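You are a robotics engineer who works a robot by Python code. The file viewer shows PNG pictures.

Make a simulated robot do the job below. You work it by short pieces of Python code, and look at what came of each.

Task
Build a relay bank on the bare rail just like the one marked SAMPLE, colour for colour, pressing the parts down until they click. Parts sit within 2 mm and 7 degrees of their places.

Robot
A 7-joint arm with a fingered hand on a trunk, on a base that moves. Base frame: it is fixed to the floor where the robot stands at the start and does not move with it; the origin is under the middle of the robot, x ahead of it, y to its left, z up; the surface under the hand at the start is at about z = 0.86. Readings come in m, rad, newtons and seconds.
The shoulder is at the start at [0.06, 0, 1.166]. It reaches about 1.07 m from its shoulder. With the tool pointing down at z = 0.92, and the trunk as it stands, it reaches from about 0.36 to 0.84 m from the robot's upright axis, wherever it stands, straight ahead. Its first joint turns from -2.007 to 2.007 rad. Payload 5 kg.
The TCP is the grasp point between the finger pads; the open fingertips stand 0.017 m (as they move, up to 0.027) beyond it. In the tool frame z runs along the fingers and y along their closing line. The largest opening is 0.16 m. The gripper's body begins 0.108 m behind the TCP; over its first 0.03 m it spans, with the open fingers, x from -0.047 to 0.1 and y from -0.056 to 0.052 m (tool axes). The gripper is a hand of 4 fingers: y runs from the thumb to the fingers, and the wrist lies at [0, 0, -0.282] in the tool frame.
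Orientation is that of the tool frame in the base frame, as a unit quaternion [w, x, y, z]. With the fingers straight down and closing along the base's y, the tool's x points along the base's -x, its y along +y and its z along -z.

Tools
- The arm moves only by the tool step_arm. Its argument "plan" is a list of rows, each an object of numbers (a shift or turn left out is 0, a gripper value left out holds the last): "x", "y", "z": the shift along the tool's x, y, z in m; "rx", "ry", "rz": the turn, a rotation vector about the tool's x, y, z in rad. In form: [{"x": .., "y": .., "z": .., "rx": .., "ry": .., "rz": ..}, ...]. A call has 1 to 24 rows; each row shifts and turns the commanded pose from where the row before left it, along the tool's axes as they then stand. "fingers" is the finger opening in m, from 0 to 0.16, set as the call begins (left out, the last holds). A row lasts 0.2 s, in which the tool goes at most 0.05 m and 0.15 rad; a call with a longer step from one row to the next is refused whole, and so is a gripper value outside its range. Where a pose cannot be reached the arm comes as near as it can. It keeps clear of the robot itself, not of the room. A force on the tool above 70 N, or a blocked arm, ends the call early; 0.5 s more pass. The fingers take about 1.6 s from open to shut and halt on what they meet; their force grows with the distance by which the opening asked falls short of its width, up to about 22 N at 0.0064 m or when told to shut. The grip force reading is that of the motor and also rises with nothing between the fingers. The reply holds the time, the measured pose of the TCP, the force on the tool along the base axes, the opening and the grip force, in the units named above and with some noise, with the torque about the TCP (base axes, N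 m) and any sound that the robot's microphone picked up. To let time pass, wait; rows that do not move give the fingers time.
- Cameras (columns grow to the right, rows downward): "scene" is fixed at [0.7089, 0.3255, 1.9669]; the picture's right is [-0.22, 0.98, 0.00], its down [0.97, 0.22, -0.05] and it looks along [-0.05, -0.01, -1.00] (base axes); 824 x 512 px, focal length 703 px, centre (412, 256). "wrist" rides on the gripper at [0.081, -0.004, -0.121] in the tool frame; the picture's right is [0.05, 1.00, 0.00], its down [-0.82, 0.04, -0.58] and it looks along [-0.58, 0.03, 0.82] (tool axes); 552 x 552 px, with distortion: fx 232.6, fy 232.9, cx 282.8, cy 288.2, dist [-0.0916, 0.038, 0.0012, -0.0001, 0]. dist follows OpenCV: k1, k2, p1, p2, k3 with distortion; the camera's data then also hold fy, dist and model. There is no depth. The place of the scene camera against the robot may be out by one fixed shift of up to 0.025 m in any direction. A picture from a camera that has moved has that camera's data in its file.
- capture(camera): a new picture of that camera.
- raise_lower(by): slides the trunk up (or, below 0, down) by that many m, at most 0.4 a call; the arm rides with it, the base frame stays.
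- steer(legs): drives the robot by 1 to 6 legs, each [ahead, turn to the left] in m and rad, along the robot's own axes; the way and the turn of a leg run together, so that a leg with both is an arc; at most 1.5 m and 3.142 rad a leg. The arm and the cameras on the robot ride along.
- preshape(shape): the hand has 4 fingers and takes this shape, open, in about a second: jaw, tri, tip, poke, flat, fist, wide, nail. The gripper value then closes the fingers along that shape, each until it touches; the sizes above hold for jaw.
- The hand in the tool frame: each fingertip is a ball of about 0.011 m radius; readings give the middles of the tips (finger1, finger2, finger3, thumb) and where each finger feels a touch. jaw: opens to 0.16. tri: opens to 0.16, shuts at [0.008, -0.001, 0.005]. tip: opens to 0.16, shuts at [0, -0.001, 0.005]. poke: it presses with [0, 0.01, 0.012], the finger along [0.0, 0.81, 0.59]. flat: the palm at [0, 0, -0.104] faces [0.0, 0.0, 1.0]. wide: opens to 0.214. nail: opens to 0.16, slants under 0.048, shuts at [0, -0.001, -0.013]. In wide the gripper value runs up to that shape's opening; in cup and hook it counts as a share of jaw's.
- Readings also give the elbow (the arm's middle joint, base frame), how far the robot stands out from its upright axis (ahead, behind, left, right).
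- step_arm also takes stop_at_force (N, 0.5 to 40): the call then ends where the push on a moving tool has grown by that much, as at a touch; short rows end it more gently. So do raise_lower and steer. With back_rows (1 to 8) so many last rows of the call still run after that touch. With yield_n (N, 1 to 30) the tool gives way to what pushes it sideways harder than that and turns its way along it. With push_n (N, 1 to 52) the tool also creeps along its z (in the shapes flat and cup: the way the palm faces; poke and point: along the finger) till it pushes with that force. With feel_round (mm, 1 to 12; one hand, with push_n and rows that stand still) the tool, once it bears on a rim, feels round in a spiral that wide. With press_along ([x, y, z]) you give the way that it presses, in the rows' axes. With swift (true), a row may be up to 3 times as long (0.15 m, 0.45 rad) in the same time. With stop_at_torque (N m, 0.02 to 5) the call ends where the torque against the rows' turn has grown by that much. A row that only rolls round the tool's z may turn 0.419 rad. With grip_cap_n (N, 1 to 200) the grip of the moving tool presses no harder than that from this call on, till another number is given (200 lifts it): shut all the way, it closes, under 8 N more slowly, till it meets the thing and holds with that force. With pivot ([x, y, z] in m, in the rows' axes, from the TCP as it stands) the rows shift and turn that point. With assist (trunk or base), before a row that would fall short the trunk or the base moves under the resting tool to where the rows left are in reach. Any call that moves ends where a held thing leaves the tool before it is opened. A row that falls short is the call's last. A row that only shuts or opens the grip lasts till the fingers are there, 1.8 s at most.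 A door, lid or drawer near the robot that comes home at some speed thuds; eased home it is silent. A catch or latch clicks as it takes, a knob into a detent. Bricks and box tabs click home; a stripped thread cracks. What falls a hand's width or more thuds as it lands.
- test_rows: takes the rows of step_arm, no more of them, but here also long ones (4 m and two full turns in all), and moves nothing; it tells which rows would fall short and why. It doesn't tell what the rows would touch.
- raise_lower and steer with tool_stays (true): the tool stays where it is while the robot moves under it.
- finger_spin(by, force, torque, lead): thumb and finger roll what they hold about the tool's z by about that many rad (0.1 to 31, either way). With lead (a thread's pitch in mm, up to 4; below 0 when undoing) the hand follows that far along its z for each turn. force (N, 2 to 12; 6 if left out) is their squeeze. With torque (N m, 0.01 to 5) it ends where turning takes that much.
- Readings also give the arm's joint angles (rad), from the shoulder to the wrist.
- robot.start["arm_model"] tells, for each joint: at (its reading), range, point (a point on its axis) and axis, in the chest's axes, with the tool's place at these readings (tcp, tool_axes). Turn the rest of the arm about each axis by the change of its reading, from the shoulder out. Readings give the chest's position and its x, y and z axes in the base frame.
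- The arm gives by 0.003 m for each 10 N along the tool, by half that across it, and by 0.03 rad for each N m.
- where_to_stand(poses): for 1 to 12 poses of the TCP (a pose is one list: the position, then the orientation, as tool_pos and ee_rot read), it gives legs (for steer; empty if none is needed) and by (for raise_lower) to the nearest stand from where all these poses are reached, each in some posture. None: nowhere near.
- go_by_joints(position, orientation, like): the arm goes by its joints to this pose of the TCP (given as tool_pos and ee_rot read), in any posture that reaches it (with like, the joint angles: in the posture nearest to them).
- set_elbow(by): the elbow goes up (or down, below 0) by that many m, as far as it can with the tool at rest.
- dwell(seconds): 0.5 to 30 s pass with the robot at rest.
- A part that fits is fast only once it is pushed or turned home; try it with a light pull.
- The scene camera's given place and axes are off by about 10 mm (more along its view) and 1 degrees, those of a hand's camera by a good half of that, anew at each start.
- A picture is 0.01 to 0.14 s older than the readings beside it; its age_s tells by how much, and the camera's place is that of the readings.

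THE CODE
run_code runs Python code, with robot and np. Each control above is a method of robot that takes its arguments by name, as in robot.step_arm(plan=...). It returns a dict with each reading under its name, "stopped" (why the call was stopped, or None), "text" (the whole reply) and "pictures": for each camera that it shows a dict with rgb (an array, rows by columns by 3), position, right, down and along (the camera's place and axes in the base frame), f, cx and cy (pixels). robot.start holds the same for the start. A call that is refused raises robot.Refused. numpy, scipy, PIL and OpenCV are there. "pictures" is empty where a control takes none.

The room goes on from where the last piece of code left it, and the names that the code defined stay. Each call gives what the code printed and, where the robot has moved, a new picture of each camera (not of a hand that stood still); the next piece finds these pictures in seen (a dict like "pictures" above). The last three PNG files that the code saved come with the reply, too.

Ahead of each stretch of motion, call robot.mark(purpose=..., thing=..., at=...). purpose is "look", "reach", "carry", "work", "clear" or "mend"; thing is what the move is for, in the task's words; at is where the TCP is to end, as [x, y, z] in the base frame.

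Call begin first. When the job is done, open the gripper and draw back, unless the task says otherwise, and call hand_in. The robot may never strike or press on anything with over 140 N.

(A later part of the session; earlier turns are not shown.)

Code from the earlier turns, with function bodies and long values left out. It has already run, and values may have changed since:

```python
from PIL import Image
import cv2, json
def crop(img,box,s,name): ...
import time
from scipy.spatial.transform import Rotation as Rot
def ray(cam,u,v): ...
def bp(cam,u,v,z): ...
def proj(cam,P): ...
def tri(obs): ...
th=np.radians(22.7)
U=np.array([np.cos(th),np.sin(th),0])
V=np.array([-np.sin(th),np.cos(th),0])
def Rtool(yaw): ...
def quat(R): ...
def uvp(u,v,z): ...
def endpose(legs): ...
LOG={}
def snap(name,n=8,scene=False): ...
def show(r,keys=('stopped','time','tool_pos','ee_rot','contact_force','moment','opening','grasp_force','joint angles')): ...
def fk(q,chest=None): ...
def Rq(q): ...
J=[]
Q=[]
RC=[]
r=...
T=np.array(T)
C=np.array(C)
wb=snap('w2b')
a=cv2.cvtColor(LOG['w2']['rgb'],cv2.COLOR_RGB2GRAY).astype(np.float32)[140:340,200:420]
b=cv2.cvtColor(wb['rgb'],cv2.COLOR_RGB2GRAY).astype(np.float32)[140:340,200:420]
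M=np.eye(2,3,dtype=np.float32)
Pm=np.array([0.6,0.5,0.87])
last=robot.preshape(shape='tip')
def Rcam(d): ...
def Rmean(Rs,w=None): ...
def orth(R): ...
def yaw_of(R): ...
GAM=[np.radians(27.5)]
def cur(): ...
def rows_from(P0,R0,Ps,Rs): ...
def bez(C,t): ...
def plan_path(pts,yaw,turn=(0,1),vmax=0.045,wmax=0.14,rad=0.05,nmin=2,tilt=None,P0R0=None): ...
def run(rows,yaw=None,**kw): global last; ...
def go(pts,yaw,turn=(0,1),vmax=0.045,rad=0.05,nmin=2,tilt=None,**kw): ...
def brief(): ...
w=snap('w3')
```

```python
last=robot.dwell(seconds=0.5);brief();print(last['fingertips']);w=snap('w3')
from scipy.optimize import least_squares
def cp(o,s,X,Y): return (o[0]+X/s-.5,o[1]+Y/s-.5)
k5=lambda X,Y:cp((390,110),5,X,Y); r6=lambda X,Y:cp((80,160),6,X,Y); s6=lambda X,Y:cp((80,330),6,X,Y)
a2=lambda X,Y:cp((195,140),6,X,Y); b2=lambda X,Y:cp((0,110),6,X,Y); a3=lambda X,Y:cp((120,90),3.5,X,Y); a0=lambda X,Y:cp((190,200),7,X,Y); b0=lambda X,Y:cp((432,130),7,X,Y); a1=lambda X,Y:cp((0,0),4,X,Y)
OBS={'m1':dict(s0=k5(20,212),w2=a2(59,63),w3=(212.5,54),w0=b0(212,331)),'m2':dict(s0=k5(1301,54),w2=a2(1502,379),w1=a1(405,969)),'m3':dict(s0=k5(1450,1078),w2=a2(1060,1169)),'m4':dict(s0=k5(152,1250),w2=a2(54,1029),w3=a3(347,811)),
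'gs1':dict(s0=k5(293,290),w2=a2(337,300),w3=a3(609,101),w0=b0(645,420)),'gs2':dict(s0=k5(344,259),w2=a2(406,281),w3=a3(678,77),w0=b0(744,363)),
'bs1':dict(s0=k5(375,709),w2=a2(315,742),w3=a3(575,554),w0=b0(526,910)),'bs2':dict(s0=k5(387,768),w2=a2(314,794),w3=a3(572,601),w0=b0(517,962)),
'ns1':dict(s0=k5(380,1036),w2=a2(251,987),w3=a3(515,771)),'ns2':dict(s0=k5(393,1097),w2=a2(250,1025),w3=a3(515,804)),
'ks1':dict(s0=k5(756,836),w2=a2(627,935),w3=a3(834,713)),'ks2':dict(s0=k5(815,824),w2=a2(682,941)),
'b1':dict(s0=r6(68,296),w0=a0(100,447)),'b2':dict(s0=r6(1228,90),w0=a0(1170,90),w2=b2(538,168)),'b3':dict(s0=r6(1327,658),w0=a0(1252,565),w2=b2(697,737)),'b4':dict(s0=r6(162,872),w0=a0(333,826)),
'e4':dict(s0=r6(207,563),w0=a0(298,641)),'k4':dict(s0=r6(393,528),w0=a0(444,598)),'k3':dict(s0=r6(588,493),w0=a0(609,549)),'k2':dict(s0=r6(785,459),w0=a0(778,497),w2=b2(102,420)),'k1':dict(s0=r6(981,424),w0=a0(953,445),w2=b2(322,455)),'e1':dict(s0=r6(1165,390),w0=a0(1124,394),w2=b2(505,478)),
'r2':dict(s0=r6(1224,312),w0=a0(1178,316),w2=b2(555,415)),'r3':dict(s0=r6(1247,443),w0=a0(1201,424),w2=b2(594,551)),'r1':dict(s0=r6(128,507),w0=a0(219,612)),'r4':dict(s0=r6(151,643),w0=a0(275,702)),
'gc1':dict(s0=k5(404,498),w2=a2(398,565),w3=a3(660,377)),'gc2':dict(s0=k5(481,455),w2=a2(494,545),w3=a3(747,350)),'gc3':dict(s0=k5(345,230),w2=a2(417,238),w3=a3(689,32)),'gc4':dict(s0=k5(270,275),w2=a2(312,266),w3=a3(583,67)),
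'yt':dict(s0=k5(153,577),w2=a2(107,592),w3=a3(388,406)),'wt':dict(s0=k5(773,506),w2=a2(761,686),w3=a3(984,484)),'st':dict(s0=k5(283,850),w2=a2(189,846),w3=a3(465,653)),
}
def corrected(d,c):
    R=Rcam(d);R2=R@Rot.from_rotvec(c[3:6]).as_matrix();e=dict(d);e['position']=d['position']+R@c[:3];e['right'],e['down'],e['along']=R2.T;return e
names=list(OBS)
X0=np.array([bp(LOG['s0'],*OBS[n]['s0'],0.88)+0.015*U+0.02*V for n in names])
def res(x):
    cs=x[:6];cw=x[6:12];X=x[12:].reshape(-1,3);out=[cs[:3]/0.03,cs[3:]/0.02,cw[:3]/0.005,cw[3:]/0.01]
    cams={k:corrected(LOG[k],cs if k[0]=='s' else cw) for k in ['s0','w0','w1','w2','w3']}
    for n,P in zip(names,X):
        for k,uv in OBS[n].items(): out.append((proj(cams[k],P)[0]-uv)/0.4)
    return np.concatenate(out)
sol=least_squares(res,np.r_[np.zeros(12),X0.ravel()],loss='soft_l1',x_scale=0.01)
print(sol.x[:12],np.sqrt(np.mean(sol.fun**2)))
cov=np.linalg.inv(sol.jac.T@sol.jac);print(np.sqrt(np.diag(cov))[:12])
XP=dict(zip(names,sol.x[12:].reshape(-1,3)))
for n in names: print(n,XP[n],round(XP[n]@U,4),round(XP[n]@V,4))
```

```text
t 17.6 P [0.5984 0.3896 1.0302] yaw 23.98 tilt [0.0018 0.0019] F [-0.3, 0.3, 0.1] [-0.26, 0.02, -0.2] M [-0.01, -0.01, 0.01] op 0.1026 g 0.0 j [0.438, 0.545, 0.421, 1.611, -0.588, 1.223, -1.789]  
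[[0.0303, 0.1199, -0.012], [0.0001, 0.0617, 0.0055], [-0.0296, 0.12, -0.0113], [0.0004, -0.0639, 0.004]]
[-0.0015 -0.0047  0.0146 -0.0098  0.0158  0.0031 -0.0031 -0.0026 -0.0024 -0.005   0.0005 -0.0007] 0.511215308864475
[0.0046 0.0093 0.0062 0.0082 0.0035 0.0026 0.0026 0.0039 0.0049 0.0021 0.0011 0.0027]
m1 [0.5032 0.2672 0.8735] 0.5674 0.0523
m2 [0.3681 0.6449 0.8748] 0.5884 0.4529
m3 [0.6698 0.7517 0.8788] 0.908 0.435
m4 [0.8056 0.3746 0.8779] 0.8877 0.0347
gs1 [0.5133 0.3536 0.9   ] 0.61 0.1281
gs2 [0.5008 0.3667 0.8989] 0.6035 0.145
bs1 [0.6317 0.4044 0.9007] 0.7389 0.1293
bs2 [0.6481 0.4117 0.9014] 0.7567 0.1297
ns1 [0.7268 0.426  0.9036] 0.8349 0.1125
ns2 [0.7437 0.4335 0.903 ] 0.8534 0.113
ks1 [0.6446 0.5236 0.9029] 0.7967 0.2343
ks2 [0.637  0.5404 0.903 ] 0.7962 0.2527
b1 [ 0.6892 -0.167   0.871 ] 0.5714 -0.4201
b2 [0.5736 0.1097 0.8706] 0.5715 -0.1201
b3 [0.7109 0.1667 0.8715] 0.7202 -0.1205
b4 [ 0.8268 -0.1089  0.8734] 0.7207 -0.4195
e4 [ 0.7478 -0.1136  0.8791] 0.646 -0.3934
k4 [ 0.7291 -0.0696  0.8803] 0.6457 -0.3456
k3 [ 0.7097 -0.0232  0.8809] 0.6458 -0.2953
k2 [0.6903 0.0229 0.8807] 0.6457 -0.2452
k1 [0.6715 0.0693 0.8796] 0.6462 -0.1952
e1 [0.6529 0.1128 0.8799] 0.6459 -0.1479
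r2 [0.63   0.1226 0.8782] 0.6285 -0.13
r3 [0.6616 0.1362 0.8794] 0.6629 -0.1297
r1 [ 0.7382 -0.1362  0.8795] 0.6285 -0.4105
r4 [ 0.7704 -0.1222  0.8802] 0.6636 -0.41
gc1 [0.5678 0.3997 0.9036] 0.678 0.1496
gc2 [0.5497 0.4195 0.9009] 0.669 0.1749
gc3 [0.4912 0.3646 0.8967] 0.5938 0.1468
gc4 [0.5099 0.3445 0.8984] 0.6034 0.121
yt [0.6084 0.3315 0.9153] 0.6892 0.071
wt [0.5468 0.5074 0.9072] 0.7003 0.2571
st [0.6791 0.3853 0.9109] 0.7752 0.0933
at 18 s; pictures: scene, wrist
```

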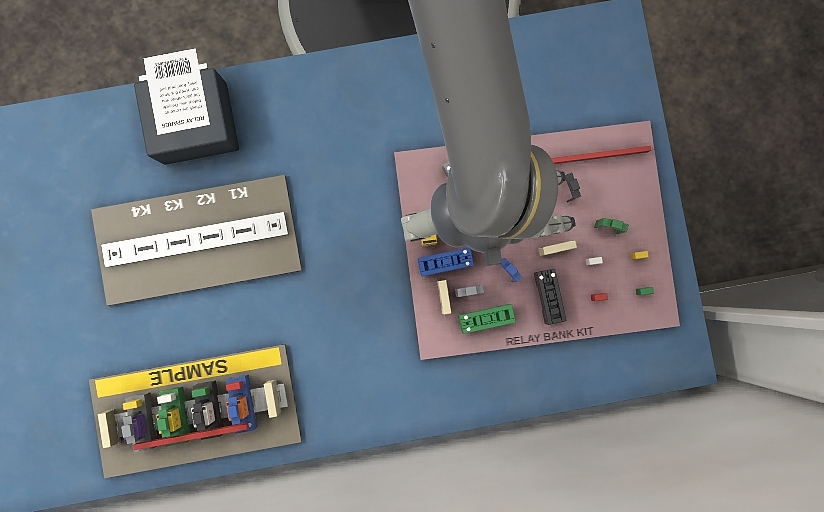

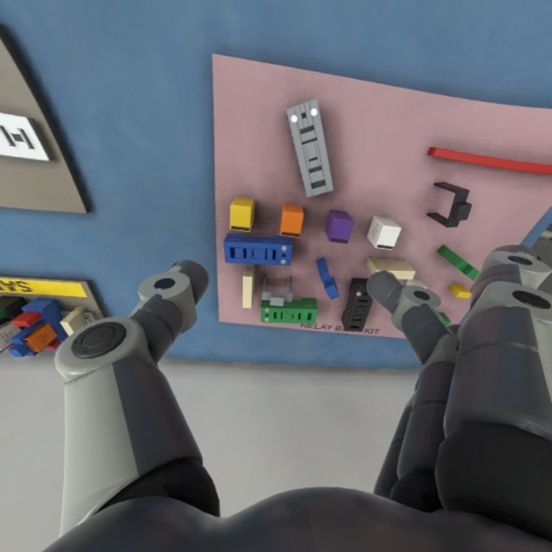

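```python
src=r'''
from scipy.ndimage import map_coordinates, gaussian_filter
def B(x0,x1,y0,y1,z0,z1): return [[x0,y0,z0],[x1,y1,z1]]
def CB(l,w,z0,z1,x=0,y=0): return B(x-l/2,x+l/2,y-w/2,y+w/2,z0,z1)
def geom(t,D):
    """solid boxes, flat marks"""
    if t=='sock':
        L,W,H=D['sL'],D['sW'],D['sH'];nw,nh=D['snw'],D['snh']
        bx=[CB(L,W,nh,H),B(-L/2,-nw/2,-W/2,W/2,0,nh),B(nw/2,L/2,-W/2,W/2,0,nh)]
        return bx,sock_marks(D)
    if t=='rel': return [CB(D['rL'],D['rW'],0,D['rH'])],[]
    if t=='tag': return [CB(D['tL'],D['tW'],0,D['tH'])],[]
    if t=='bar': return [CB(D['bL'],D['bW'],0,D['bH'])],[]
    if t=='stop':
        L,W,H=D['eL'],D['eW'],D['eH'];nw,nh=D['enw'],D['enh']
        return [CB(L,W,nh,H),B(-L/2,-nw/2,-W/2,W/2,0,nh),B(nw/2,L/2,-W/2,W/2,0,nh)],[]
    if t=='clip':
        L,W,H,T=D['cL'],D['cW'],D['cH'],D['cT'];h=D['ch']
        return [CB(L,W,h,H),B(-L/2,-L/2+T,-W/2,W/2,0,h),B(L/2-T,L/2,-W/2,W/2,0,h),CB(D['ckL'],D['ckW'],H,D['ckH'])],[]
    if t=='mat': return [CB(D['mL'],D['mW'],-D['mT'],0)],[]
    if t in('board','sboard'):
        bx=[CB(D['oL'],D['oW'],-D['oT'],0),CB(D['aL'],D['aW'],0,D['aH'])]
        mk=[]
        if t=='board':
            ys=[(1.5-i)*D['pitch'] for i in range(4)]
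            for y in ys: mk.append(CB(D['dL'],D['dW'],D['aH'],D['aH'],0,y))
            for y in (D['ey'],-D['ey']): mk.append(CB(D['dL'],D['dW2'],D['aH'],D['aH'],0,y))
            bx+=ribs(D)
        return bx,mk
def ribs(D): return []
def sock_marks(D): return []
EI=[(0,1),(2,3),(4,5),(6,7),(0,2),(1,3),(4,6),(5,7),(0,4),(1,5),(2,6),(3,7)]
CI=np.array([[(i>>k)&1 for k in range(3)] for i in range(8)])
E0=CI[[e[0] for e in EI]];E1=CI[[e[1] for e in EI]]
def edges(t,D):
    bx,mk=geom(t,D);bx=np.array(bx);lo=bx[:,0][:,None];d=(bx[:,1]-bx[:,0])[:,None]
    A=(lo+d*E0).reshape(-1,3);Bb=(lo+d*E1).reshape(-1,3);n=len(A)
    if len(mk):
        mk=np.array(mk);lo=mk[:,0][:,None];d=(mk[:,1]-mk[:,0])[:,None];ii=[0,1,4,5]
        A=np.vstack([A,(lo+d*E0[ii]).reshape(-1,3)]);Bb=np.vstack([Bb,(lo+d*E1[ii]).reshape(-1,3)])
    return A,Bb,n,bx
def Rz(a): c,s=np.cos(a),np.sin(a);return np.array([[c,-s,0],[s,c,0],[0,0,1.]])
def rv(v): return cv2.Rodrigues(np.array(v,float))[0]
def camera(vn,D):
    d=LOG[vn];R=d.setdefault('_R',Rcam(d));p=d['position']
    if 'dist' in d:
        n=np.array([D.get(vn+'.'+k,0) for k in 'abcdef'])
        c=np.array([D['cw%d'%i] for i in range(6)])
        Rn=R@rv(n[3:]);p=p+R@n[:3];R=Rn
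    else: c=np.array([D['cs%d'%i] for i in range(6)])
    p=p+R@c[:3];R=R@rv(c[3:])
    e={k:d[k] for k in('f','cx','cy','fy','dist') if k in d};e['position']=p;e['right'],e['down'],e['along']=R.T;e['R']=R
    return e
def mount(D):
    c=np.array([D['cw%d'%i] for i in range(6)]);return MP+MR@c[:3],MR@rv(c[3:])
def toolpose(vn,D):
    c=camera(vn,D);mp,mr=mount(D);R=c['R']@mr.T;return c['position']-R@mp,R
def pose(on,D,vn=None):
    o=OBJ[on];g=lambda k:D.get(on+'.'+k,0.)
    R=Rz(g('yaw'))
    if (on+'.rx') in D: R=R@rv([g('rx'),g('ry'),0])
    P=np.array([g('x'),g('y'),g('z')])
    par=o.get('par')
    if o.get('z'): P[2]+=sum(D[k] for k in o['z'])
    if par=='tool':
        Pt,Rt=toolpose(vn,D);Rt=Rt@np.diag([-1.,1,-1]);return Pt+Rt@P,Rt@R
    if par:
        Pp,Rp=pose(par,D,vn);return Pp+Rp@P,Rp@R
    return P,R
def present(vn): return [o for o in LOG[vn]['objs']]
def hand_caps(vn):
    r=LOG[vn]['read'];ft=np.array(r['fingertips']);return hand_model(ft)
def hand_model(ft):
    caps=[]
    for i,t in enumerate(ft):
        x=t[0]
        if i==3: base=np.array([x,-0.045,-0.125]);ln=(0.066,0.04,0.026);sg=-1
        else: base=np.array([x,0.04,-0.12]);ln=(0.066,0.04,0.026);sg=1
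        v=t-base;dist=np.linalg.norm(v);e=v/dist;nrm=sg*np.array([0,e[2],-e[1]])
        bul=np.sqrt(max(0.146**2-dist**2,0))/2*0.62
        k1=base+v*0.50+nrm*bul;k2=base+v*0.83+nrm*bul*0.6
        caps+=[(base,k1,0.016),(k1,k2,0.015),(k2,t,0.0125)]
    return caps
def seg_dist(C,X,a,b):
    # distance between rays C->X (n) and the segment ab
    d1=X-C;d2=b-a;r=C-a;A=(d1*d1).sum(1);e=d2@d2;f=d2@r;c=d1@r;bb=d1@d2
    s=np.clip((bb*f-c*e)/(A*e-bb*bb+1e-15),0,1);t=np.clip((bb*s+f)/e,0,1);s=np.clip((bb*t-c)/A,0,1)
    return np.linalg.norm(C+d1*s[:,None]-a-d2*t[:,None],axis=1)
def hidden(C,X,solids,eps=0.00015):
    h=np.zeros(len(X),bool)
    for P,R,bx in solids:
        c=R.T@(C-P);d=(X-P)@R-c;d=np.where(np.abs(d)<1e-12,1e-12,d)
        for lo,hi in bx:
            t0=(lo+eps-c)/d;t1=(hi-eps-c)/d;tn=np.minimum(t0,t1).max(1);tf=np.maximum(t0,t1).min(1)
            h|=(tn<tf)&(tn<1)&(tf>0)
    return h
def samples(vn,D,objs=None,step=2.0):
    cam=camera(vn,D);C=cam['position'];H,Wd=LOG[vn]['rgb'].shape[:2]
    G={o:edges(OBJ[o]['t'],D) for o in present(vn)};PS_={o:pose(o,D,vn) for o in G}
    solids=[(*PS_[o],G[o][3]) for o in G];out={}
    wrist='dist' in cam
    if wrist:
        Pt,Rt=toolpose(vn,D);caps=[(Pt+Rt@a,Pt+Rt@b,r) for a,b,r in hand_caps(vn)]
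    for o in (objs or G):
        if o not in G: continue
        A,Bb,ns,bx=G[o];P,R=PS_[o];ei=[];tt=[]
        dist=np.linalg.norm(P-C)
        for i in range(len(A)):
            l=np.linalg.norm(Bb[i]-A[i])*cam['f']/dist
            st=step*(3 if OBJ[o]['t'] in('mat','board','sboard') and l>60 else 1)
            if l<2.5: continue
            m=min(0.4,1.5/l);n=max(1,int(l*(1-2*m)/st));t=m+(1-2*m)*(np.arange(n)+.5)/n;ei+=[i]*n;tt+=list(t)
        if not ei: continue
        ei=np.array(ei);tt=np.array(tt);X=A[ei]+(Bb[ei]-A[ei])*tt[:,None];T=Bb[ei]-A[ei];T/=np.linalg.norm(T,axis=1)[:,None]
        ax=np.abs(T).argmax(1);I=np.eye(3);e1=I[(ax+1)%3]*2e-4;e2=I[(ax+2)%3]*2e-4
        occ=np.array([(((X+a*e1+b*e2)[:,None]>bx[:,0])&((X+a*e1+b*e2)[:,None]<bx[:,1])).all(2).any(1) for a,b in[(1,1),(1,-1),(-1,-1),(-1,1)]]).sum(0)
        ok=(ei>=ns)|(occ==1)|(occ==3)
        Xw=X@R.T+P;Tw=T@R.T
        rel=(Xw-C)@cam['R'];ok&=(rel[:,2]>0.02)&(np.hypot(rel[:,0],rel[:,1])<2.0*rel[:,2])
        uv=proj(cam,Xw);ok&=(uv[:,0]>4)&(uv[:,0]<Wd-5)&(uv[:,1]>4)&(uv[:,1]<(H-5 if not wrist else 480))
        ei,tt,Xw,Tw,uv=ei[ok],tt[ok],Xw[ok],Tw[ok],uv[ok]
        if not len(ei): continue
        ok=~hidden(C,Xw,solids)
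        if wrist:
            for a,b,r in caps: ok&=seg_dist(C,Xw,a,b)>r+0.001
        if 'mask' in LOG[vn]: ok&=LOG[vn]['mask'][uv[:,1].round().astype(int),uv[:,0].round().astype(int)]==0
        ei,tt,Xw,Tw,uv=ei[ok],tt[ok],Xw[ok],Tw[ok],uv[ok]
        if not len(ei): continue
        tg=proj(cam,Xw+Tw*1e-4)-uv;ln=np.linalg.norm(tg,axis=1);tg/=ln[:,None]
        out[o]=dict(ei=ei,t=tt,uv=uv,tg=tg,n=np.c_[-tg[:,1],tg[:,0]])
    return out
def measure(vn,D,objs=None,rng=2.5,minsep=1.8):
    S=samples(vn,D,None if minsep else objs);d=LOG[vn]
    if '_f' not in d: d['_f']=[gaussian_filter(d['rgb'][...,k].astype(np.float32),0.4) for k in range(3)]
    from scipy.spatial import cKDTree
    if not S: return {}
    alluv=np.vstack([s['uv'] for s in S.values()]);alltg=np.vstack([s['tg'] for s in S.values()]);tree=cKDTree(alluv)
    out={};ss=np.arange(-rng-1,rng+1.01,0.25)
    for o,s in S.items():
        if objs and o not in objs: continue
        uv,n,tg=s['uv'],s['n'],s['tg']
        pts=uv[:,None,None]+n[:,None,None]*ss[None,:,None,None]+tg[:,None,None]*np.array([-.8,0,.8])[None,None,:,None]
        pr=np.stack([map_coordinates(f,[pts[...,1],pts[...,0]],order=1,mode='nearest').mean(2) for f in d['_f']],-1)
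        g=np.linalg.norm(pr[:,4:]-pr[:,:-4],axis=2);sg=ss[2:-2]
        g=gaussian_filter(g,(0,1.0))
        pk=np.zeros_like(g,bool);pk[:,1:-1]=(g[:,1:-1]>=g[:,:-2])&(g[:,1:-1]>g[:,2:])
        sc=np.where(pk,g*np.exp(-0.5*(sg/(rng*0.6))**2),0);k=sc.argmax(1);i=np.arange(len(k));ok=(sc[i,k]>0)&(g[i,k]>5);k=np.clip(k,1,len(sg)-2)
        a,b,c=g[i,k-1],g[i,k],g[i,k+1];off=sg[k]+0.25*np.clip(0.5*(a-c)/(a-2*b+c-1e-9),-1,1)
        w=np.clip(b/25,0.1,1)
        if minsep:
            for j,nb in enumerate(tree.query_ball_point(uv,3.6)):
                dn=np.abs((alluv[nb]-uv[j])@n[j]);par=np.abs(alltg[nb]@tg[j])>0.8
                if (par&(dn>0.35)&(dn<minsep)).any(): w[j]*=0.15
                elif (par&(dn>0.35)&(dn<minsep+1)).any(): w[j]*=0.5
        if ok.any(): out[o]=dict(ei=s['ei'][ok],t=s['t'][ok],m=(uv+n*off[:,None])[ok],n=n[ok],w=w[ok])
    return out
def block(vn,o,m,D,cache):
    if ('c',vn) not in cache: cache['c',vn]=camera(vn,D)
    t=OBJ[o]['t']
    if ('g',t) not in cache: cache['g',t]=edges(t,D)
    A,Bb=cache['g',t][:2];P,R=pose(o,D,vn);X=A[m['ei']]+(Bb[m['ei']]-A[m['ei']])*m['t'][:,None]
    return ((proj(cache['c',vn],X@R.T+P)-m['m'])*m['n']).sum(1)
class Track(dict):
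    def __init__(s,*a): super().__init__(*a);s.used=set()
    def __getitem__(s,k): s.used.add(k);return super().__getitem__(k)
    def get(s,k,d=None): s.used.add(k);return super().get(k,d)
def fit(views,free,objs=None,rngs=(3,2,1.5),sig=0.5,verbose=True,extra=None,its=3):
    free=[k for k in free];idx={k:i for i,k in enumerate(free)}
    for k in free: D.setdefault(k,0.)
    for rng in rngs:
        M=[(vn,o,m) for vn in views for o,m in measure(vn,D,objs,rng).items()]
        dep=[]
        for vn,o,m in M:
            T=Track(D);block(vn,o,m,T,{});dep.append([k for k in T.used if k in idx])
        for it in range(its):
            cache={};R0=[block(vn,o,m,D,cache) for vn,o,m in M];Js=[np.zeros((len(r),len(dp))) for r,dp in zip(R0,dep)]
            for k in free:
                D2=dict(D);D2[k]+=1e-6;cache={}
                for b,(vn,o,m) in enumerate(M):
                    if k in dep[b]: Js[b][:,dep[b].index(k)]=(block(vn,o,m,D2,cache)-R0[b])/1e-6
            Hh=np.zeros((len(free),)*2);g=np.zeros(len(free))
            for (vn,o,m),r,J,dp in zip(M,R0,Js,dep):
                w=m['w']/sig**2/(1+(r/(0.25*rng))**2);ii=[idx[k] for k in dp]
                Hh[np.ix_(ii,ii)]+=J.T@(J*w[:,None]);g[ii]+=J.T@(w*r)
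            for k in free:
                mu,s=prior(k);Hh[idx[k],idx[k]]+=1/s**2;g[idx[k]]+=(D[k]-mu)/s**2
            if extra:
                e0=extra(D);Je=np.zeros((len(e0),len(free)))
                for k in free:
                    D2=dict(D);D2[k]+=1e-6;Je[:,idx[k]]=(extra(D2)-e0)/1e-6
                Hh+=Je.T@Je;g+=Je.T@e0
            dx=np.linalg.solve(Hh,-g)
            for k in free: D[k]+=dx[idx[k]]
    sd=dict(zip(free,np.sqrt(np.diag(np.linalg.inv(Hh)))))
    if verbose:
        for vn in views:
            r=np.concatenate([[0]]+[r for (v,o,m),r in zip(M,R0) if v==vn]);print(vn,len(r),'med %.2f'%np.median(np.abs(r)),end='; ')
        print()
    return sd
def prior(k):
    if k in PRI: return PRI[k]
    if '.' in k and k.split('.')[0] in LOG: return (0,0.0006) if k[-1] in 'abc' else (0,0.0012)
    return (D[k],0.2 if k.endswith(('yaw','.rx','.ry')) else 0.01)
def vpar(views): return [v+'.'+k for v in views if 'dist' in LOG[v] for k in 'abcdef']
def opar(objs,ks=('x','y','yaw')): return [o+'.'+k for o in objs for k in ks]
def overlay(vn,box,s,name,objs=None,caps=False,gamma=1.0):
    rgb=LOG[vn]['rgb']
    if gamma!=1: rgb=(255*(rgb/255.)**gamma).astype(np.uint8)
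    im=Image.fromarray(rgb).crop(box);im=np.array(im.resize((int(im.width*s),int(im.height*s)),Image.BICUBIC))
    f=lambda uv:((uv+.5-np.array(box[:2]))*s)
    for o,q in samples(vn,D,objs,step=1.5).items():
        for x,y in f(q['uv']): cv2.circle(im,(int(x*16-8),int(y*16-8)),14,(0,255,255),-1,cv2.LINE_AA,4)
    if caps:
        cam=camera(vn,D);Pt,Rt=toolpose(vn,D)
        for a,b,r in hand_caps(vn):
            for t in np.linspace(0,1,3):
                X=Pt+Rt@(a+(b-a)*t);x,y=f(proj(cam,X)[0]);rr=r/np.linalg.norm(X-cam['position'])*cam['f']*s
                if abs(x)<5000 and abs(y)<5000: cv2.circle(im,(int(x),int(y)),int(rr),(255,0,255),1)
    if name: Image.fromarray(im).save(name)
    return im
'''
open('fw.py','w').write(src);exec(src)
def est_mount():
    global MP,MR
    ps=[];rs=[]
    for k,d in LOG.items():
        if 'dist' not in d: continue
        r=d['read'];P,R=fk(r['joint angles'],(r['chest position'],r['chest axes']));R=Rmean([orth(R),Rq(r['ee_rot'])]);P=np.array(r['tool_pos'])
        ps.append(R.T@(d['position']-P));rs.append(R.T@Rcam(d))
    MP=np.mean(ps,0);MR=Rmean(rs);print(MP,np.std(ps,0),len(ps))
est_mount()
D=dict(sL=.08,sW=.028,sH=.026,snw=.036,snh=.006,rL=.028,rW=.022,rH=.034,tL=.02,tW=.009,tH=.022,bL=.16,bW=.008,bH=.014,eL=.05,eW=.012,eH=.036,enw=.036,enh=.006,
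 cL=.039,cW=.012,cH=.046,ch=.042,cT=.003,ckL=.016,ckW=.012,ckH=.058,mL=.32,mW=.40,mT=.012,oL=.15,oW=.3,oT=.008,aL=.035,aW=.28,aH=.008,pitch=.05,ey=.123,dL=.006,dW=.024,dW2=.008,zm=.875,zb=.871)
for i in range(6): D['cs%d'%i]=sol.x[i];D['cw%d'%i]=sol.x[6+i]
PRI={**{'cs%d'%i:(0,.03) for i in range(3)},**{'cs%d'%i:(0,.02) for i in range(3,6)},**{'cw%d'%i:(0,.004) for i in range(3)},**{'cw%d'%i:(0,.008) for i in range(3,6)}}
for k,v in dict(mL=.32,mW=.4,oL=.15,oW=.3,aW=.28,aL=.035,pitch=.05).items(): PRI[k]=(v,.002)
OBJ={}
def add(n,t,P,yaw,z=('zm',),par=None):
    OBJ[n]=dict(t=t,z=z,par=par);D[n+'.x'],D[n+'.y']=float(P[0]),float(P[1]);D[n+'.yaw']=float(yaw)
cs=camera('s0',D)
def hd(a,b,z):
    d=bp(cs,*k5(*b),z)-bp(cs,*k5(*a),z);return np.arctan2(d[1],d[0])
ini={'sock_grey':((375,366),(440,478),(307,253),.901),'sock_blue':((279,760),(148,787),(411,732),.901),'sock_green':((487,1045),(620,1016),(354,1072),.901),'sock_black':((808,931),(835,1065),(780,798),.901),
'rel_yellow':((192,622),(184,575),(200,668),.909),'rel_orange':((376,600),(369,553),(383,647),.909),'rel_purple':((559,576),(552,529),(566,623),.909),'rel_white':((741,553),(734,506),(748,600),.909),
'clip_black':((922,375),(892,318),(937,437),.933),'clip_green':((1135,570),(1065,555),(1190,587),.933),'clip_blue':((608,797),(563,748),(645,845),.933),'clip_grey':((403,903),(338,915),(466,893),.933),
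'stopA':((272,935),(260,852),(284,1019),.911),'stopB':((848,688),(767,705),(931,669),.911),'tag_white':((1028,753),(994,757),(1062,749),.897),'tag_yellow':((1257,723),(1223,727),(1291,719),.897),'tag_red':((1053,933),(1020,938),(1087,929),.897),'tag_green':((1283,903),(1249,908),(1317,899),.897),'bar':((1035,226),(767,258),(1303,192),.889)}
for n,(c,a,b,z) in ini.items():
    add(n,'stop' if n[:4]=='stop' else n.split('_')[0],bp(cs,*k5(*c),z),hd(a,b,z))
KIT=list(ini)
add('mat','mat',np.mean([XP['m%d'%i] for i in range(1,5)],0),np.arctan2(*(XP['m4']-XP['m1'])[1::-1]))
add('board','board',np.mean([XP['b%d'%i] for i in range(1,5)],0),th,z=('zb',))
add('sboard','sboard',np.mean([bp(cs,*s6(*q),.871) for q in [(55,297),(1228,88),(1327,668),(147,888)]],0),th,z=('zb',))
for k in ['s0','w0','w1','w2','w3']: LOG[k]['objs']=KIT+['mat','board']
t0=time.time()
VW=['s0','w0','w1','w2','w3'];CAL=['cs%d'%i for i in range(6)]+['cw%d'%i for i in range(6)]
sd=fit(VW,opar(KIT+['mat','board'])+CAL+vpar(VW)+['zm','zb','sH','rH','tH','bH','eH','cH','ckH'],rngs=(3,2.5))
DIM='sL sW sH snw snh rL rW rH tL tW tH bL bW bH eL eW eH enw enh cL cW cH ch cT ckL ckW ckH mL mW mT oL oW oT aL aW aH pitch ey dL dW dW2 zm zb'.split()
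sd=fit(VW,opar(KIT+['mat','board'])+CAL+vpar(VW)+DIM,rngs=(2.5,2,1.5))
print(time.time()-t0);print({k:(round(D[k]*1e3,1),round(sd[k]*1e3,1)) for k in DIM+CAL})
overlay('w3',(120,90,552,400),3.5,'a.png',caps=True);overlay('s0',(390,110,690,370),5,'b.png')
```

```text
[ 0.0814 -0.0034 -0.1211] [0.0008 0.0008 0.0006] 5
s0 2014 med 0.23; w0 372 med 0.19; w1 108 med 0.13; w2 1328 med 0.21; w3 1605 med 0.20; 
s0 1990 med 0.17; w0 383 med 0.12; w1 111 med 0.09; w2 1285 med 0.19; w3 1537 med 0.14; 
5.215359449386597
{'sL': (np.float64(80.0), np.float64(0.2)), 'sW': (np.float64(27.8), np.float64(0.1)), 'sH': (np.float64(26.1), np.float64(0.2)), 'snw': (np.float64(36.8), np.float64(0.9)), 'snh': (np.float64(6.1), np.float64(0.3)), 'rL': (np.float64(26.9), np.float64(0.2)), 'rW': (np.float64(21.4), np.float64(0.1)), 'rH': (np.float64(32.5), np.float64(0.3)), 'tL': (np.float64(18.9), np.float64(0.4)), 'tW': (np.float64(9.5), np.float64(0.2)), 'tH': (np.float64(20.9), np.float64(0.4)), 'bL': (np.float64(165.6), np.float64(0.7)), 'bW': (np.float64(7.7), np.float64(0.1)), 'bH': (np.float64(12.9), np.float64(0.2)), 'eL': (np.float64(49.4), np.float64(0.3)), 'eW': (np.float64(11.7), np.float64(0.1)), 'eH': (np.float64(35.6), np.float64(0.3)), 'enw': (np.float64(38.6), np.float64(1.3)), 'enh': (np.float64(7.4), np.float64(0.6)), 'cL': (np.float64(37.7), np.float64(0.2)), 'cW': (np.float64(11.8), np.float64(0.1)), 'cH': (np.float64(43.4), np.float64(0.3)), 'ch': (np.float64(41.1), np.float64(0.4)), 'cT': (np.float64(2.4), np.float64(0.2)), 'ckL': (np.float64(15.7), np.float64(0.3)), 'ckW': (np.float64(11.7), np.float64(0.2)), 'ckH': (np.float64(53.0), np.float64(0.3)), 'mL': (np.float64(320.6), np.float64(0.6)), 'mW': (np.float64(400.8), np.float64(0.8)), 'mT': (np.float64(13.8), np.float64(0.4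)), 'oL': (np.float64(149.1), np.float64(0.3)), 'oW': (np.float64(299.4), np.float64(0.6)), 'oT': (np.float64(7.2), np.float64(0.5)), 'aL': (np.float64(34.7), np.float64(0.2)), 'aW': (np.float64(280.2), np.float64(0.6)), 'aH': (np.float64(7.7), np.float64(0.2)), 'pitch': (np.float64(50.0), np.float64(0.2)), 'ey': (np.float64(122.0), np.float64(0.4)), 'dL': (np.float64(5.5), np.float64(0.2)), 'dW': (np.float64(23.5), np.float64(0.5)), 'dW2': (np.float64(6.9), np.float64(0.6)), 'zm': (np.float64(875.2), np.float64(3.5)), 'zb': (np.float64(871.7), np.float64(3.5)), 'cs0': (np.float64(-3.2), np.float64(2.5)), 'cs1': (np.float64(0.1), np.float64(2.4)), 'cs2': (np.float64(17.2), np.float64(3.8)), 'cs3': (np.float64(-3.8), np.float64(1.9)), 'cs4': (np.float64(16.3), np.float64(1.6)), 'cs5': (np.float64(5.1), np.float64(2.4)), 'cw0': (np.float64(-4.4), np.float64(1.4)), 'cw1': (np.float64(-1.4), np.float64(2.2)), 'cw2': (np.float64(-1.4), np.float64(2.9)), 'cw3': (np.float64(3.4), np.float64(1.0)), 'cw4': (np.float64(2.2), np.float64(1.5)), 'cw5': (np.float64(1.0), np.float64(2.0))}
at 18 s; pictures: a.png, b.png
```

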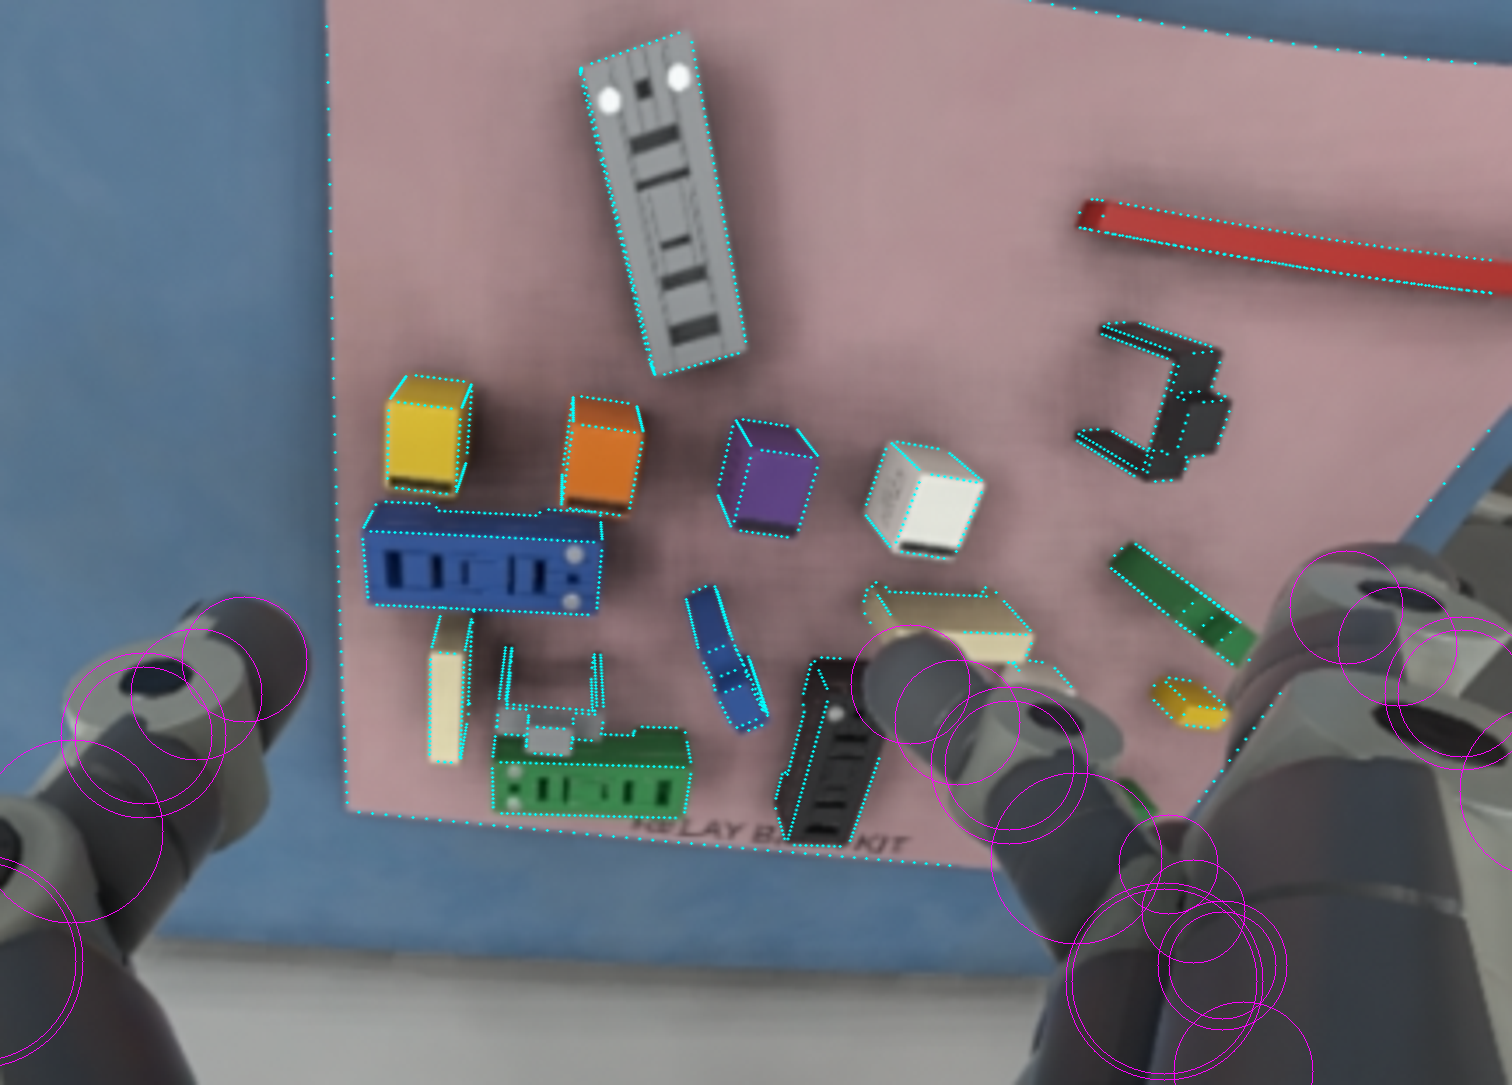

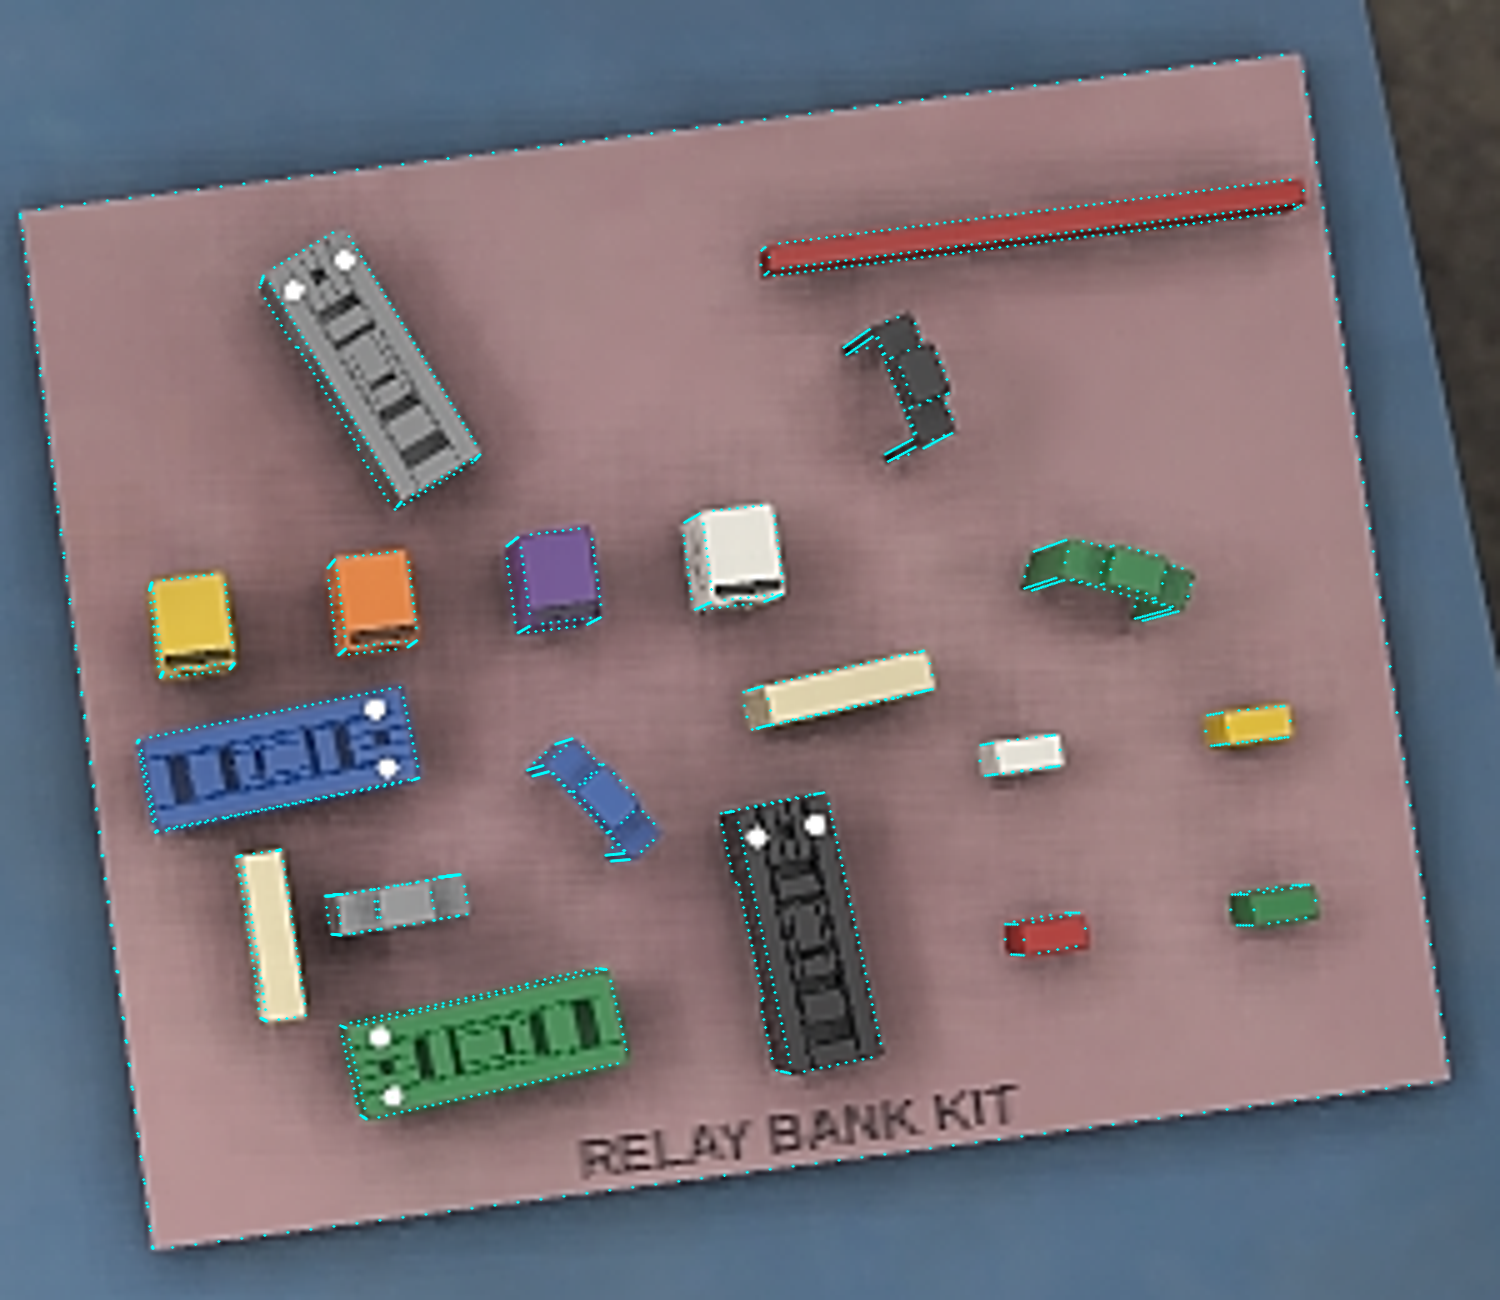

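```python
def rect(vn,o,z,xr,yr,res=1e-4,gamma=1.0,grid=0.01):
    P,R=pose(o,D,vn);cam=camera(vn,D)
    xs=np.arange(xr[0],xr[1],res);ys=np.arange(yr[1],yr[0],-res);X,Y=np.meshgrid(xs,ys)
    uv=proj(cam,np.c_[X.ravel(),Y.ravel(),np.full(X.size,z)]@R.T+P).astype(np.float32)
    im=cv2.remap(LOG[vn]['rgb'],uv[:,0].reshape(X.shape),uv[:,1].reshape(X.shape),cv2.INTER_CUBIC)
    if gamma!=1: im=(255*(im/255.)**gamma).astype(np.uint8)
    if grid:
        for x in np.arange(np.ceil(xr[0]/grid)*grid,xr[1],grid):
            i=int((x-xr[0])/res);cv2.line(im,(i,0),(i,12),(255,255,0),1);cv2.putText(im,'%d'%round(x*1e3),(i+2,24),0,0.4,(255,255,0))
        for y in np.arange(np.ceil(yr[0]/grid)*grid,yr[1],grid):
            i=int((yr[1]-y)/res);cv2.line(im,(0,i),(12,i),(255,255,0),1);cv2.putText(im,'%d'%round(y*1e3),(14,i+4),0,0.4,(255,255,0))
    return im
Image.fromarray(np.vstack([rect('w3','sock_grey',D['sH'],(-.05,.05),(-.02,.02)),rect('w3','sock_blue',D['sH'],(-.05,.05),(-.02,.02),gamma=.7)])).save('a.png')
# sample
cols=[('blue','orange','red'),('black','white','green'),('green','yellow','white'),('grey','purple','yellow')]
D.update(zS=0.028,zR=0.,zC=-0.008,zT=0.,zB=0.,zE=0.002,xT=-0.029,xB=0.033,xR=0.,zS0=0.002)
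SAM=[]
def addp(n,t,par,x,y,yaw,z):
    OBJ[n]=dict(t=t,z=z,par=par);D[n+'.x']=x;D[n+'.y']=y;D[n+'.yaw']=yaw;SAM.append(n)
for i in range(4):
    y=(1.5-i)*0.05
    addp('S_sock%d'%i,'sock','sboard',0,y,0,('zS0',));s='S_sock%d'%i
    addp('S_rel%d'%i,'rel',s,0,0,0,('sH','zR'));addp('S_clip%d'%i,'clip',s,0,0,0,('sH','zC'));addp('S_tag%d'%i,'tag',s,-.029,0,np.pi/2,('sH','zT'))
addp('S_stop0','stop','sboard',0,.122,0,('zE',));addp('S_stop1','stop','sboard',0,-.122,0,('zE',));addp('S_bar','bar','sboard',.033,0,np.pi/2,('zS0','sH','zB'))
for k in ['s0','w0','w2','w3']: LOG[k]['objs']=KIT+['mat','board','sboard']+SAM
sd=fit(['s0','w0','w2','w3'],opar(['sboard']),objs=['sboard'],rngs=(3,2))
sd=fit(['s0','w0','w2','w3'],opar(['sboard'])+['zS0','zR','zC','zT','zB','zE','S_bar.x']+['S_tag%d.x'%i for i in range(4)],objs=['sboard']+SAM,rngs=(3,2,1.5))
print({k:(round(float(D[k]*1e3),1),round(float(sd[k]*1e3),1)) for k in sd})
overlay('s0',(80,330,320,490),6,'b.png')
```

```text
s0 181 med 0.49; w0 105 med 0.57; w2 22 med 0.95; w3 41 med 0.26; 
s0 1378 med 0.36; w0 562 med 0.30; w2 190 med 0.30; w3 206 med 0.33; 
{'sboard.x': (951.7, 0.1), 'sboard.y': (56.7, 0.1), 'sboard.yaw': (396.1, 0.8), 'zS0': (1.5, 0.2), 'zR': (1.2, 0.3), 'zC': (-4.4, 0.2), 'zT': (1.3, 0.3), 'zB': (1.1, 0.4), 'zE': (2.3, 0.2), 'S_bar.x': (30.4, 0.2), 'S_tag0.x': (-30.6, 0.2), 'S_tag1.x': (-30.7, 0.2), 'S_tag2.x': (-30.9, 0.2), 'S_tag3.x': (-31.0, 0.3)}
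at 18 s; pictures: a.png, b.png
```

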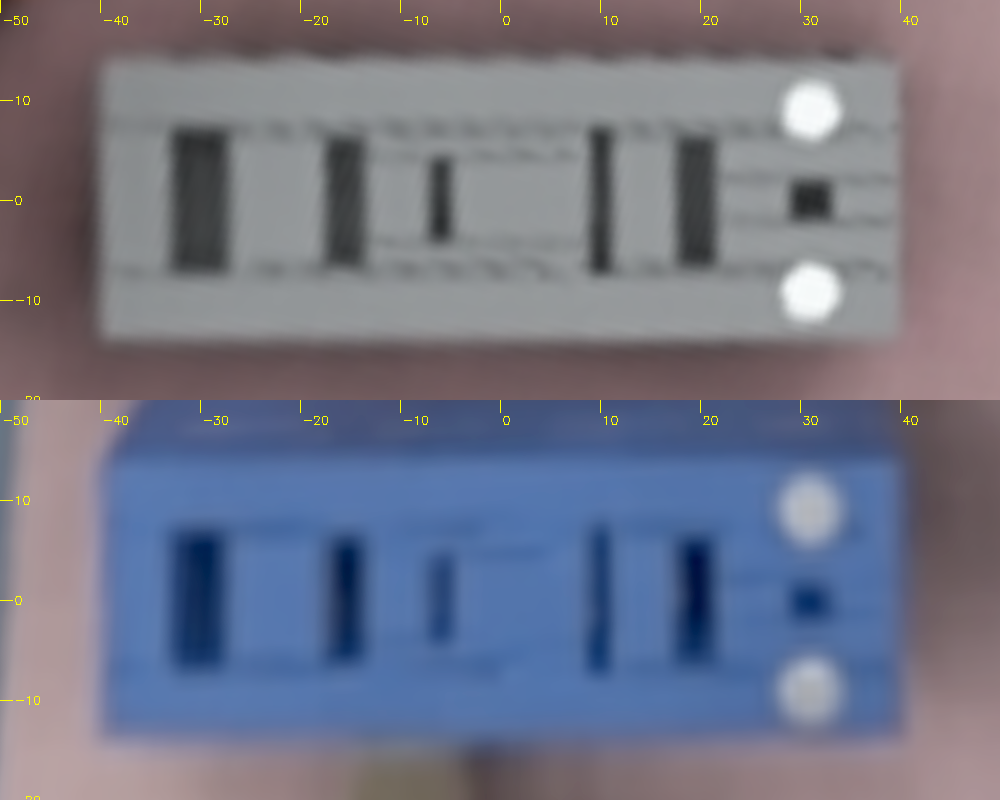

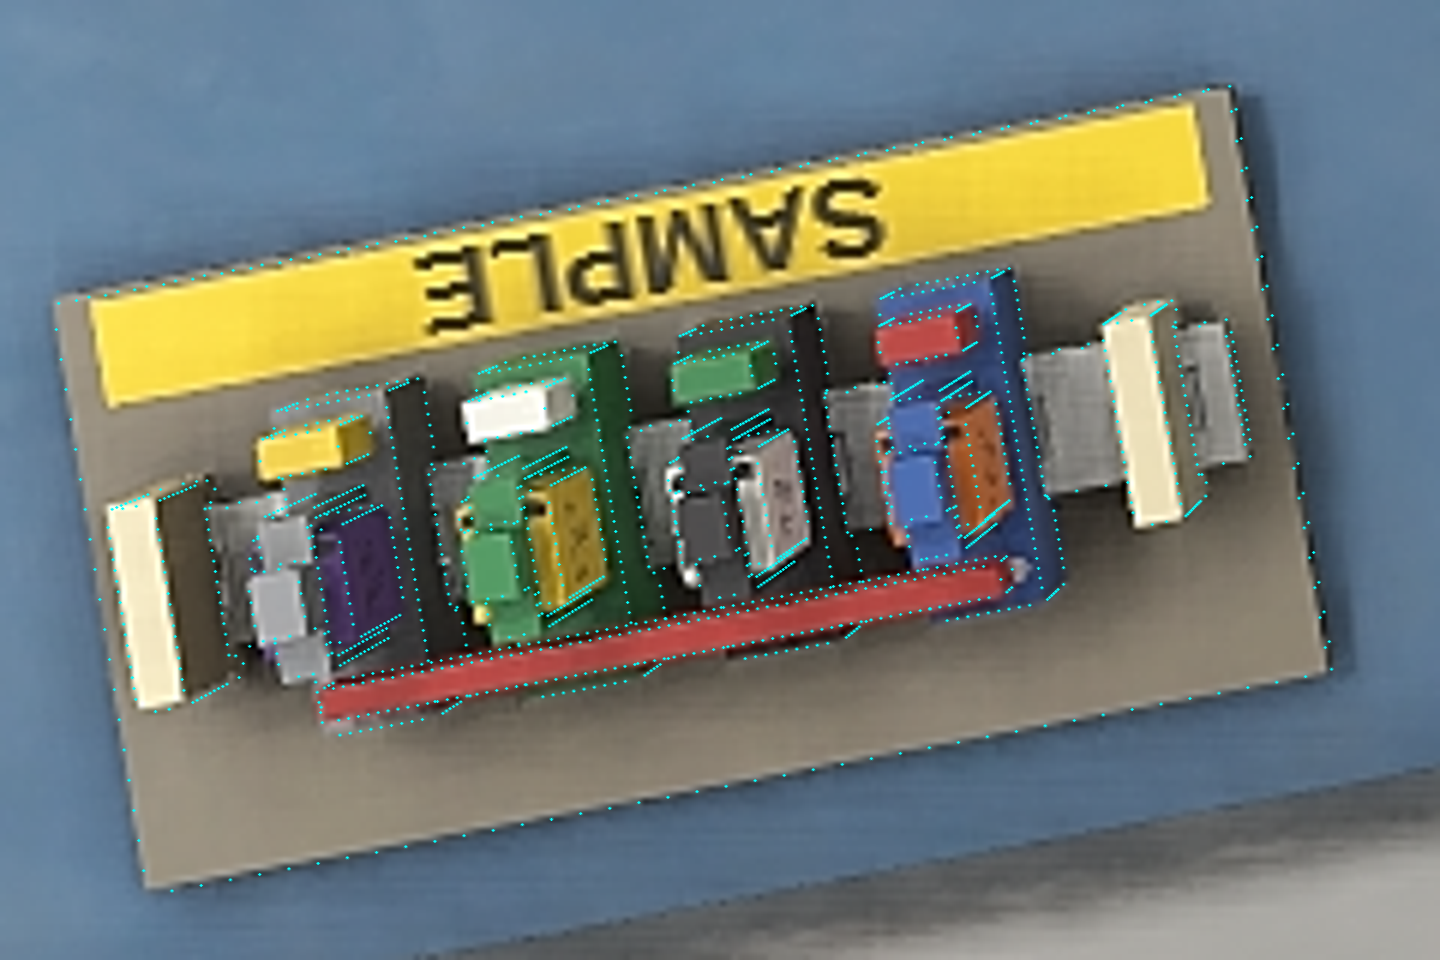

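```python
def sock_marks(D):
    H=D['sH']
    return [CB(D['tsL'],D['tsW'],H,H,D['xT']),CB(D['csL'],D['csW'],H,H,D['xR']-D['csx']),CB(D['csL'],D['csW'],H,H,D['xR']+D['csx']),
            CB(D['rsL'],D['rsW1'],H,H,D['xR']-D['rsx']),CB(D['rsL'],D['rsW2'],H,H,D['xR']+D['rsx']),CB(D['bsL'],D['bsL'],H,H,D['xB'])]
D.update(tsL=.0055,tsW=.0145,xT=-.030,csL=.0037,csW=.013,xR=.002,csx=.0175,rsL=.0022,rsW1=.0085,rsW2=.0145,rsx=.008,bsL=.004,xB=.031)
MK='tsL tsW xT csL csW xR csx rsL rsW1 rsW2 rsx bsL xB'.split()
sd=fit(['w3'],MK,objs=['sock_grey'],rngs=(1.5,1.2))
def pr(keys,sd=None): print({k:(round(float(D[k]*1e3),2),round(float(sd[k]*1e3),2)) if sd else round(float(D[k]*1e3),2) for k in keys})
pr(MK,sd)
def intool(uv,x):
    mp,mr=mount(D);c={k:LOG['w0'][k] for k in('f','cx','cy','fy','dist')};c['position']=mp;c['right'],c['down'],c['along']=mr.T
    d=ray(c,*uv);return mp+d*(x-mp[0])/d[0]
print('open .16: thumb',intool((132,281),.012),intool((120,330),.014),'f1',intool((472,247),.042),intool((511,292),.043),'f2',intool((444,298),.012),intool((463,348),.012))
print('open .10: thumb',intool((164,283),.012),intool((98,338),.014),'f2',intool((421,295),.012),'f1 spare',intool((519,260),.042),intool((532,300),.043))
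for o in KIT: P,R=pose(o,D);print(o,P[:2],'uv %.4f %.4f'%(P@U,P@V),'yaw %.1f'%np.degrees(D[o+'.yaw']))
print('board',pose('board',D)[0],np.degrees(D['board.yaw']),'mat',np.degrees(D['mat.yaw']))
crop(LOG['w3']['rgb'],(0,220,552,552),2.5,'a.png')
```

```text
w3 169 med 0.10; 
{'tsL': (5.75, 0.35), 'tsW': (14.71, 0.71), 'xT': (-30.01, 0.18), 'csL': (4.01, 0.26), 'csW': (13.15, 0.54), 'xR': (2.03, 0.11), 'csx': (17.55, 0.13), 'rsL': (2.21, 0.35), 'rsW1': (8.5, 10.0), 'rsW2': (14.5, 10.0), 'rsx': (8.04, 0.18), 'bsL': (4.01, 0.41), 'xB': (31.06, 0.27)}
open .16: thumb [ 0.012  -0.086  -0.0189] [ 0.014  -0.0701 -0.0569] f1 [ 0.042   0.088  -0.0204] [ 0.043   0.0726 -0.0606] f2 [ 0.012   0.0858 -0.0227] [ 0.012   0.073  -0.0586]
open .10: thumb [ 0.012  -0.0679 -0.0196] [ 0.014  -0.0763 -0.0616] f2 [ 0.012   0.073  -0.0208] f1 spare [ 0.042   0.102  -0.0324] [ 0.043   0.0761 -0.0647]
sock_grey [0.5291 0.3804] uv 0.6349 0.1467 yaw -136.6
sock_blue [0.6512 0.378 ] uv 0.7466 0.0974 yaw 113.7
sock_green [0.7213 0.4566] uv 0.8416 0.1428 yaw -65.2
sock_black [0.6684 0.5437] uv 0.8264 0.2436 yaw -156.0
rel_yellow [0.6173 0.3441] uv 0.7023 0.0792 yaw 19.2
rel_orange [0.599 0.396] uv 0.7054 0.1341 yaw 18.9
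rel_purple [0.5805 0.4482] uv 0.7085 0.1894 yaw 19.4
rel_white [0.562  0.4999] uv 0.7114 0.2443 yaw 18.8
clip_black [0.5018 0.5376] uv 0.6704 0.3023 yaw 32.9
clip_green [0.5452 0.6109] uv 0.7387 0.3531 yaw 87.0
clip_blue [0.6433 0.4728] uv 0.7759 0.1879 yaw 54.8
clip_grey [0.6865 0.4214] uv 0.7959 0.1238 yaw 111.7
stopA [0.7032 0.3869] uv 0.7980 0.0856 yaw 20.7
stopB [0.5948 0.5387] uv 0.7566 0.2674 yaw 114.7
tag_white [0.6014 0.5987] uv 0.7859 0.3203 yaw 109.8
tag_yellow [0.5778 0.665 ] uv 0.7897 0.3905 yaw 108.5
tag_red [0.6529 0.6171] uv 0.8404 0.3173 yaw 112.7
tag_green [0.6296 0.6833] uv 0.8445 0.3874 yaw 111.0
bar [0.4411 0.5708] uv 0.6272 0.3563 yaw 109.6
board [ 0.6981 -0.0007  0.8717] 22.614011611548495 mat 19.584310861921317
at 18 s; pictures: a.png
```

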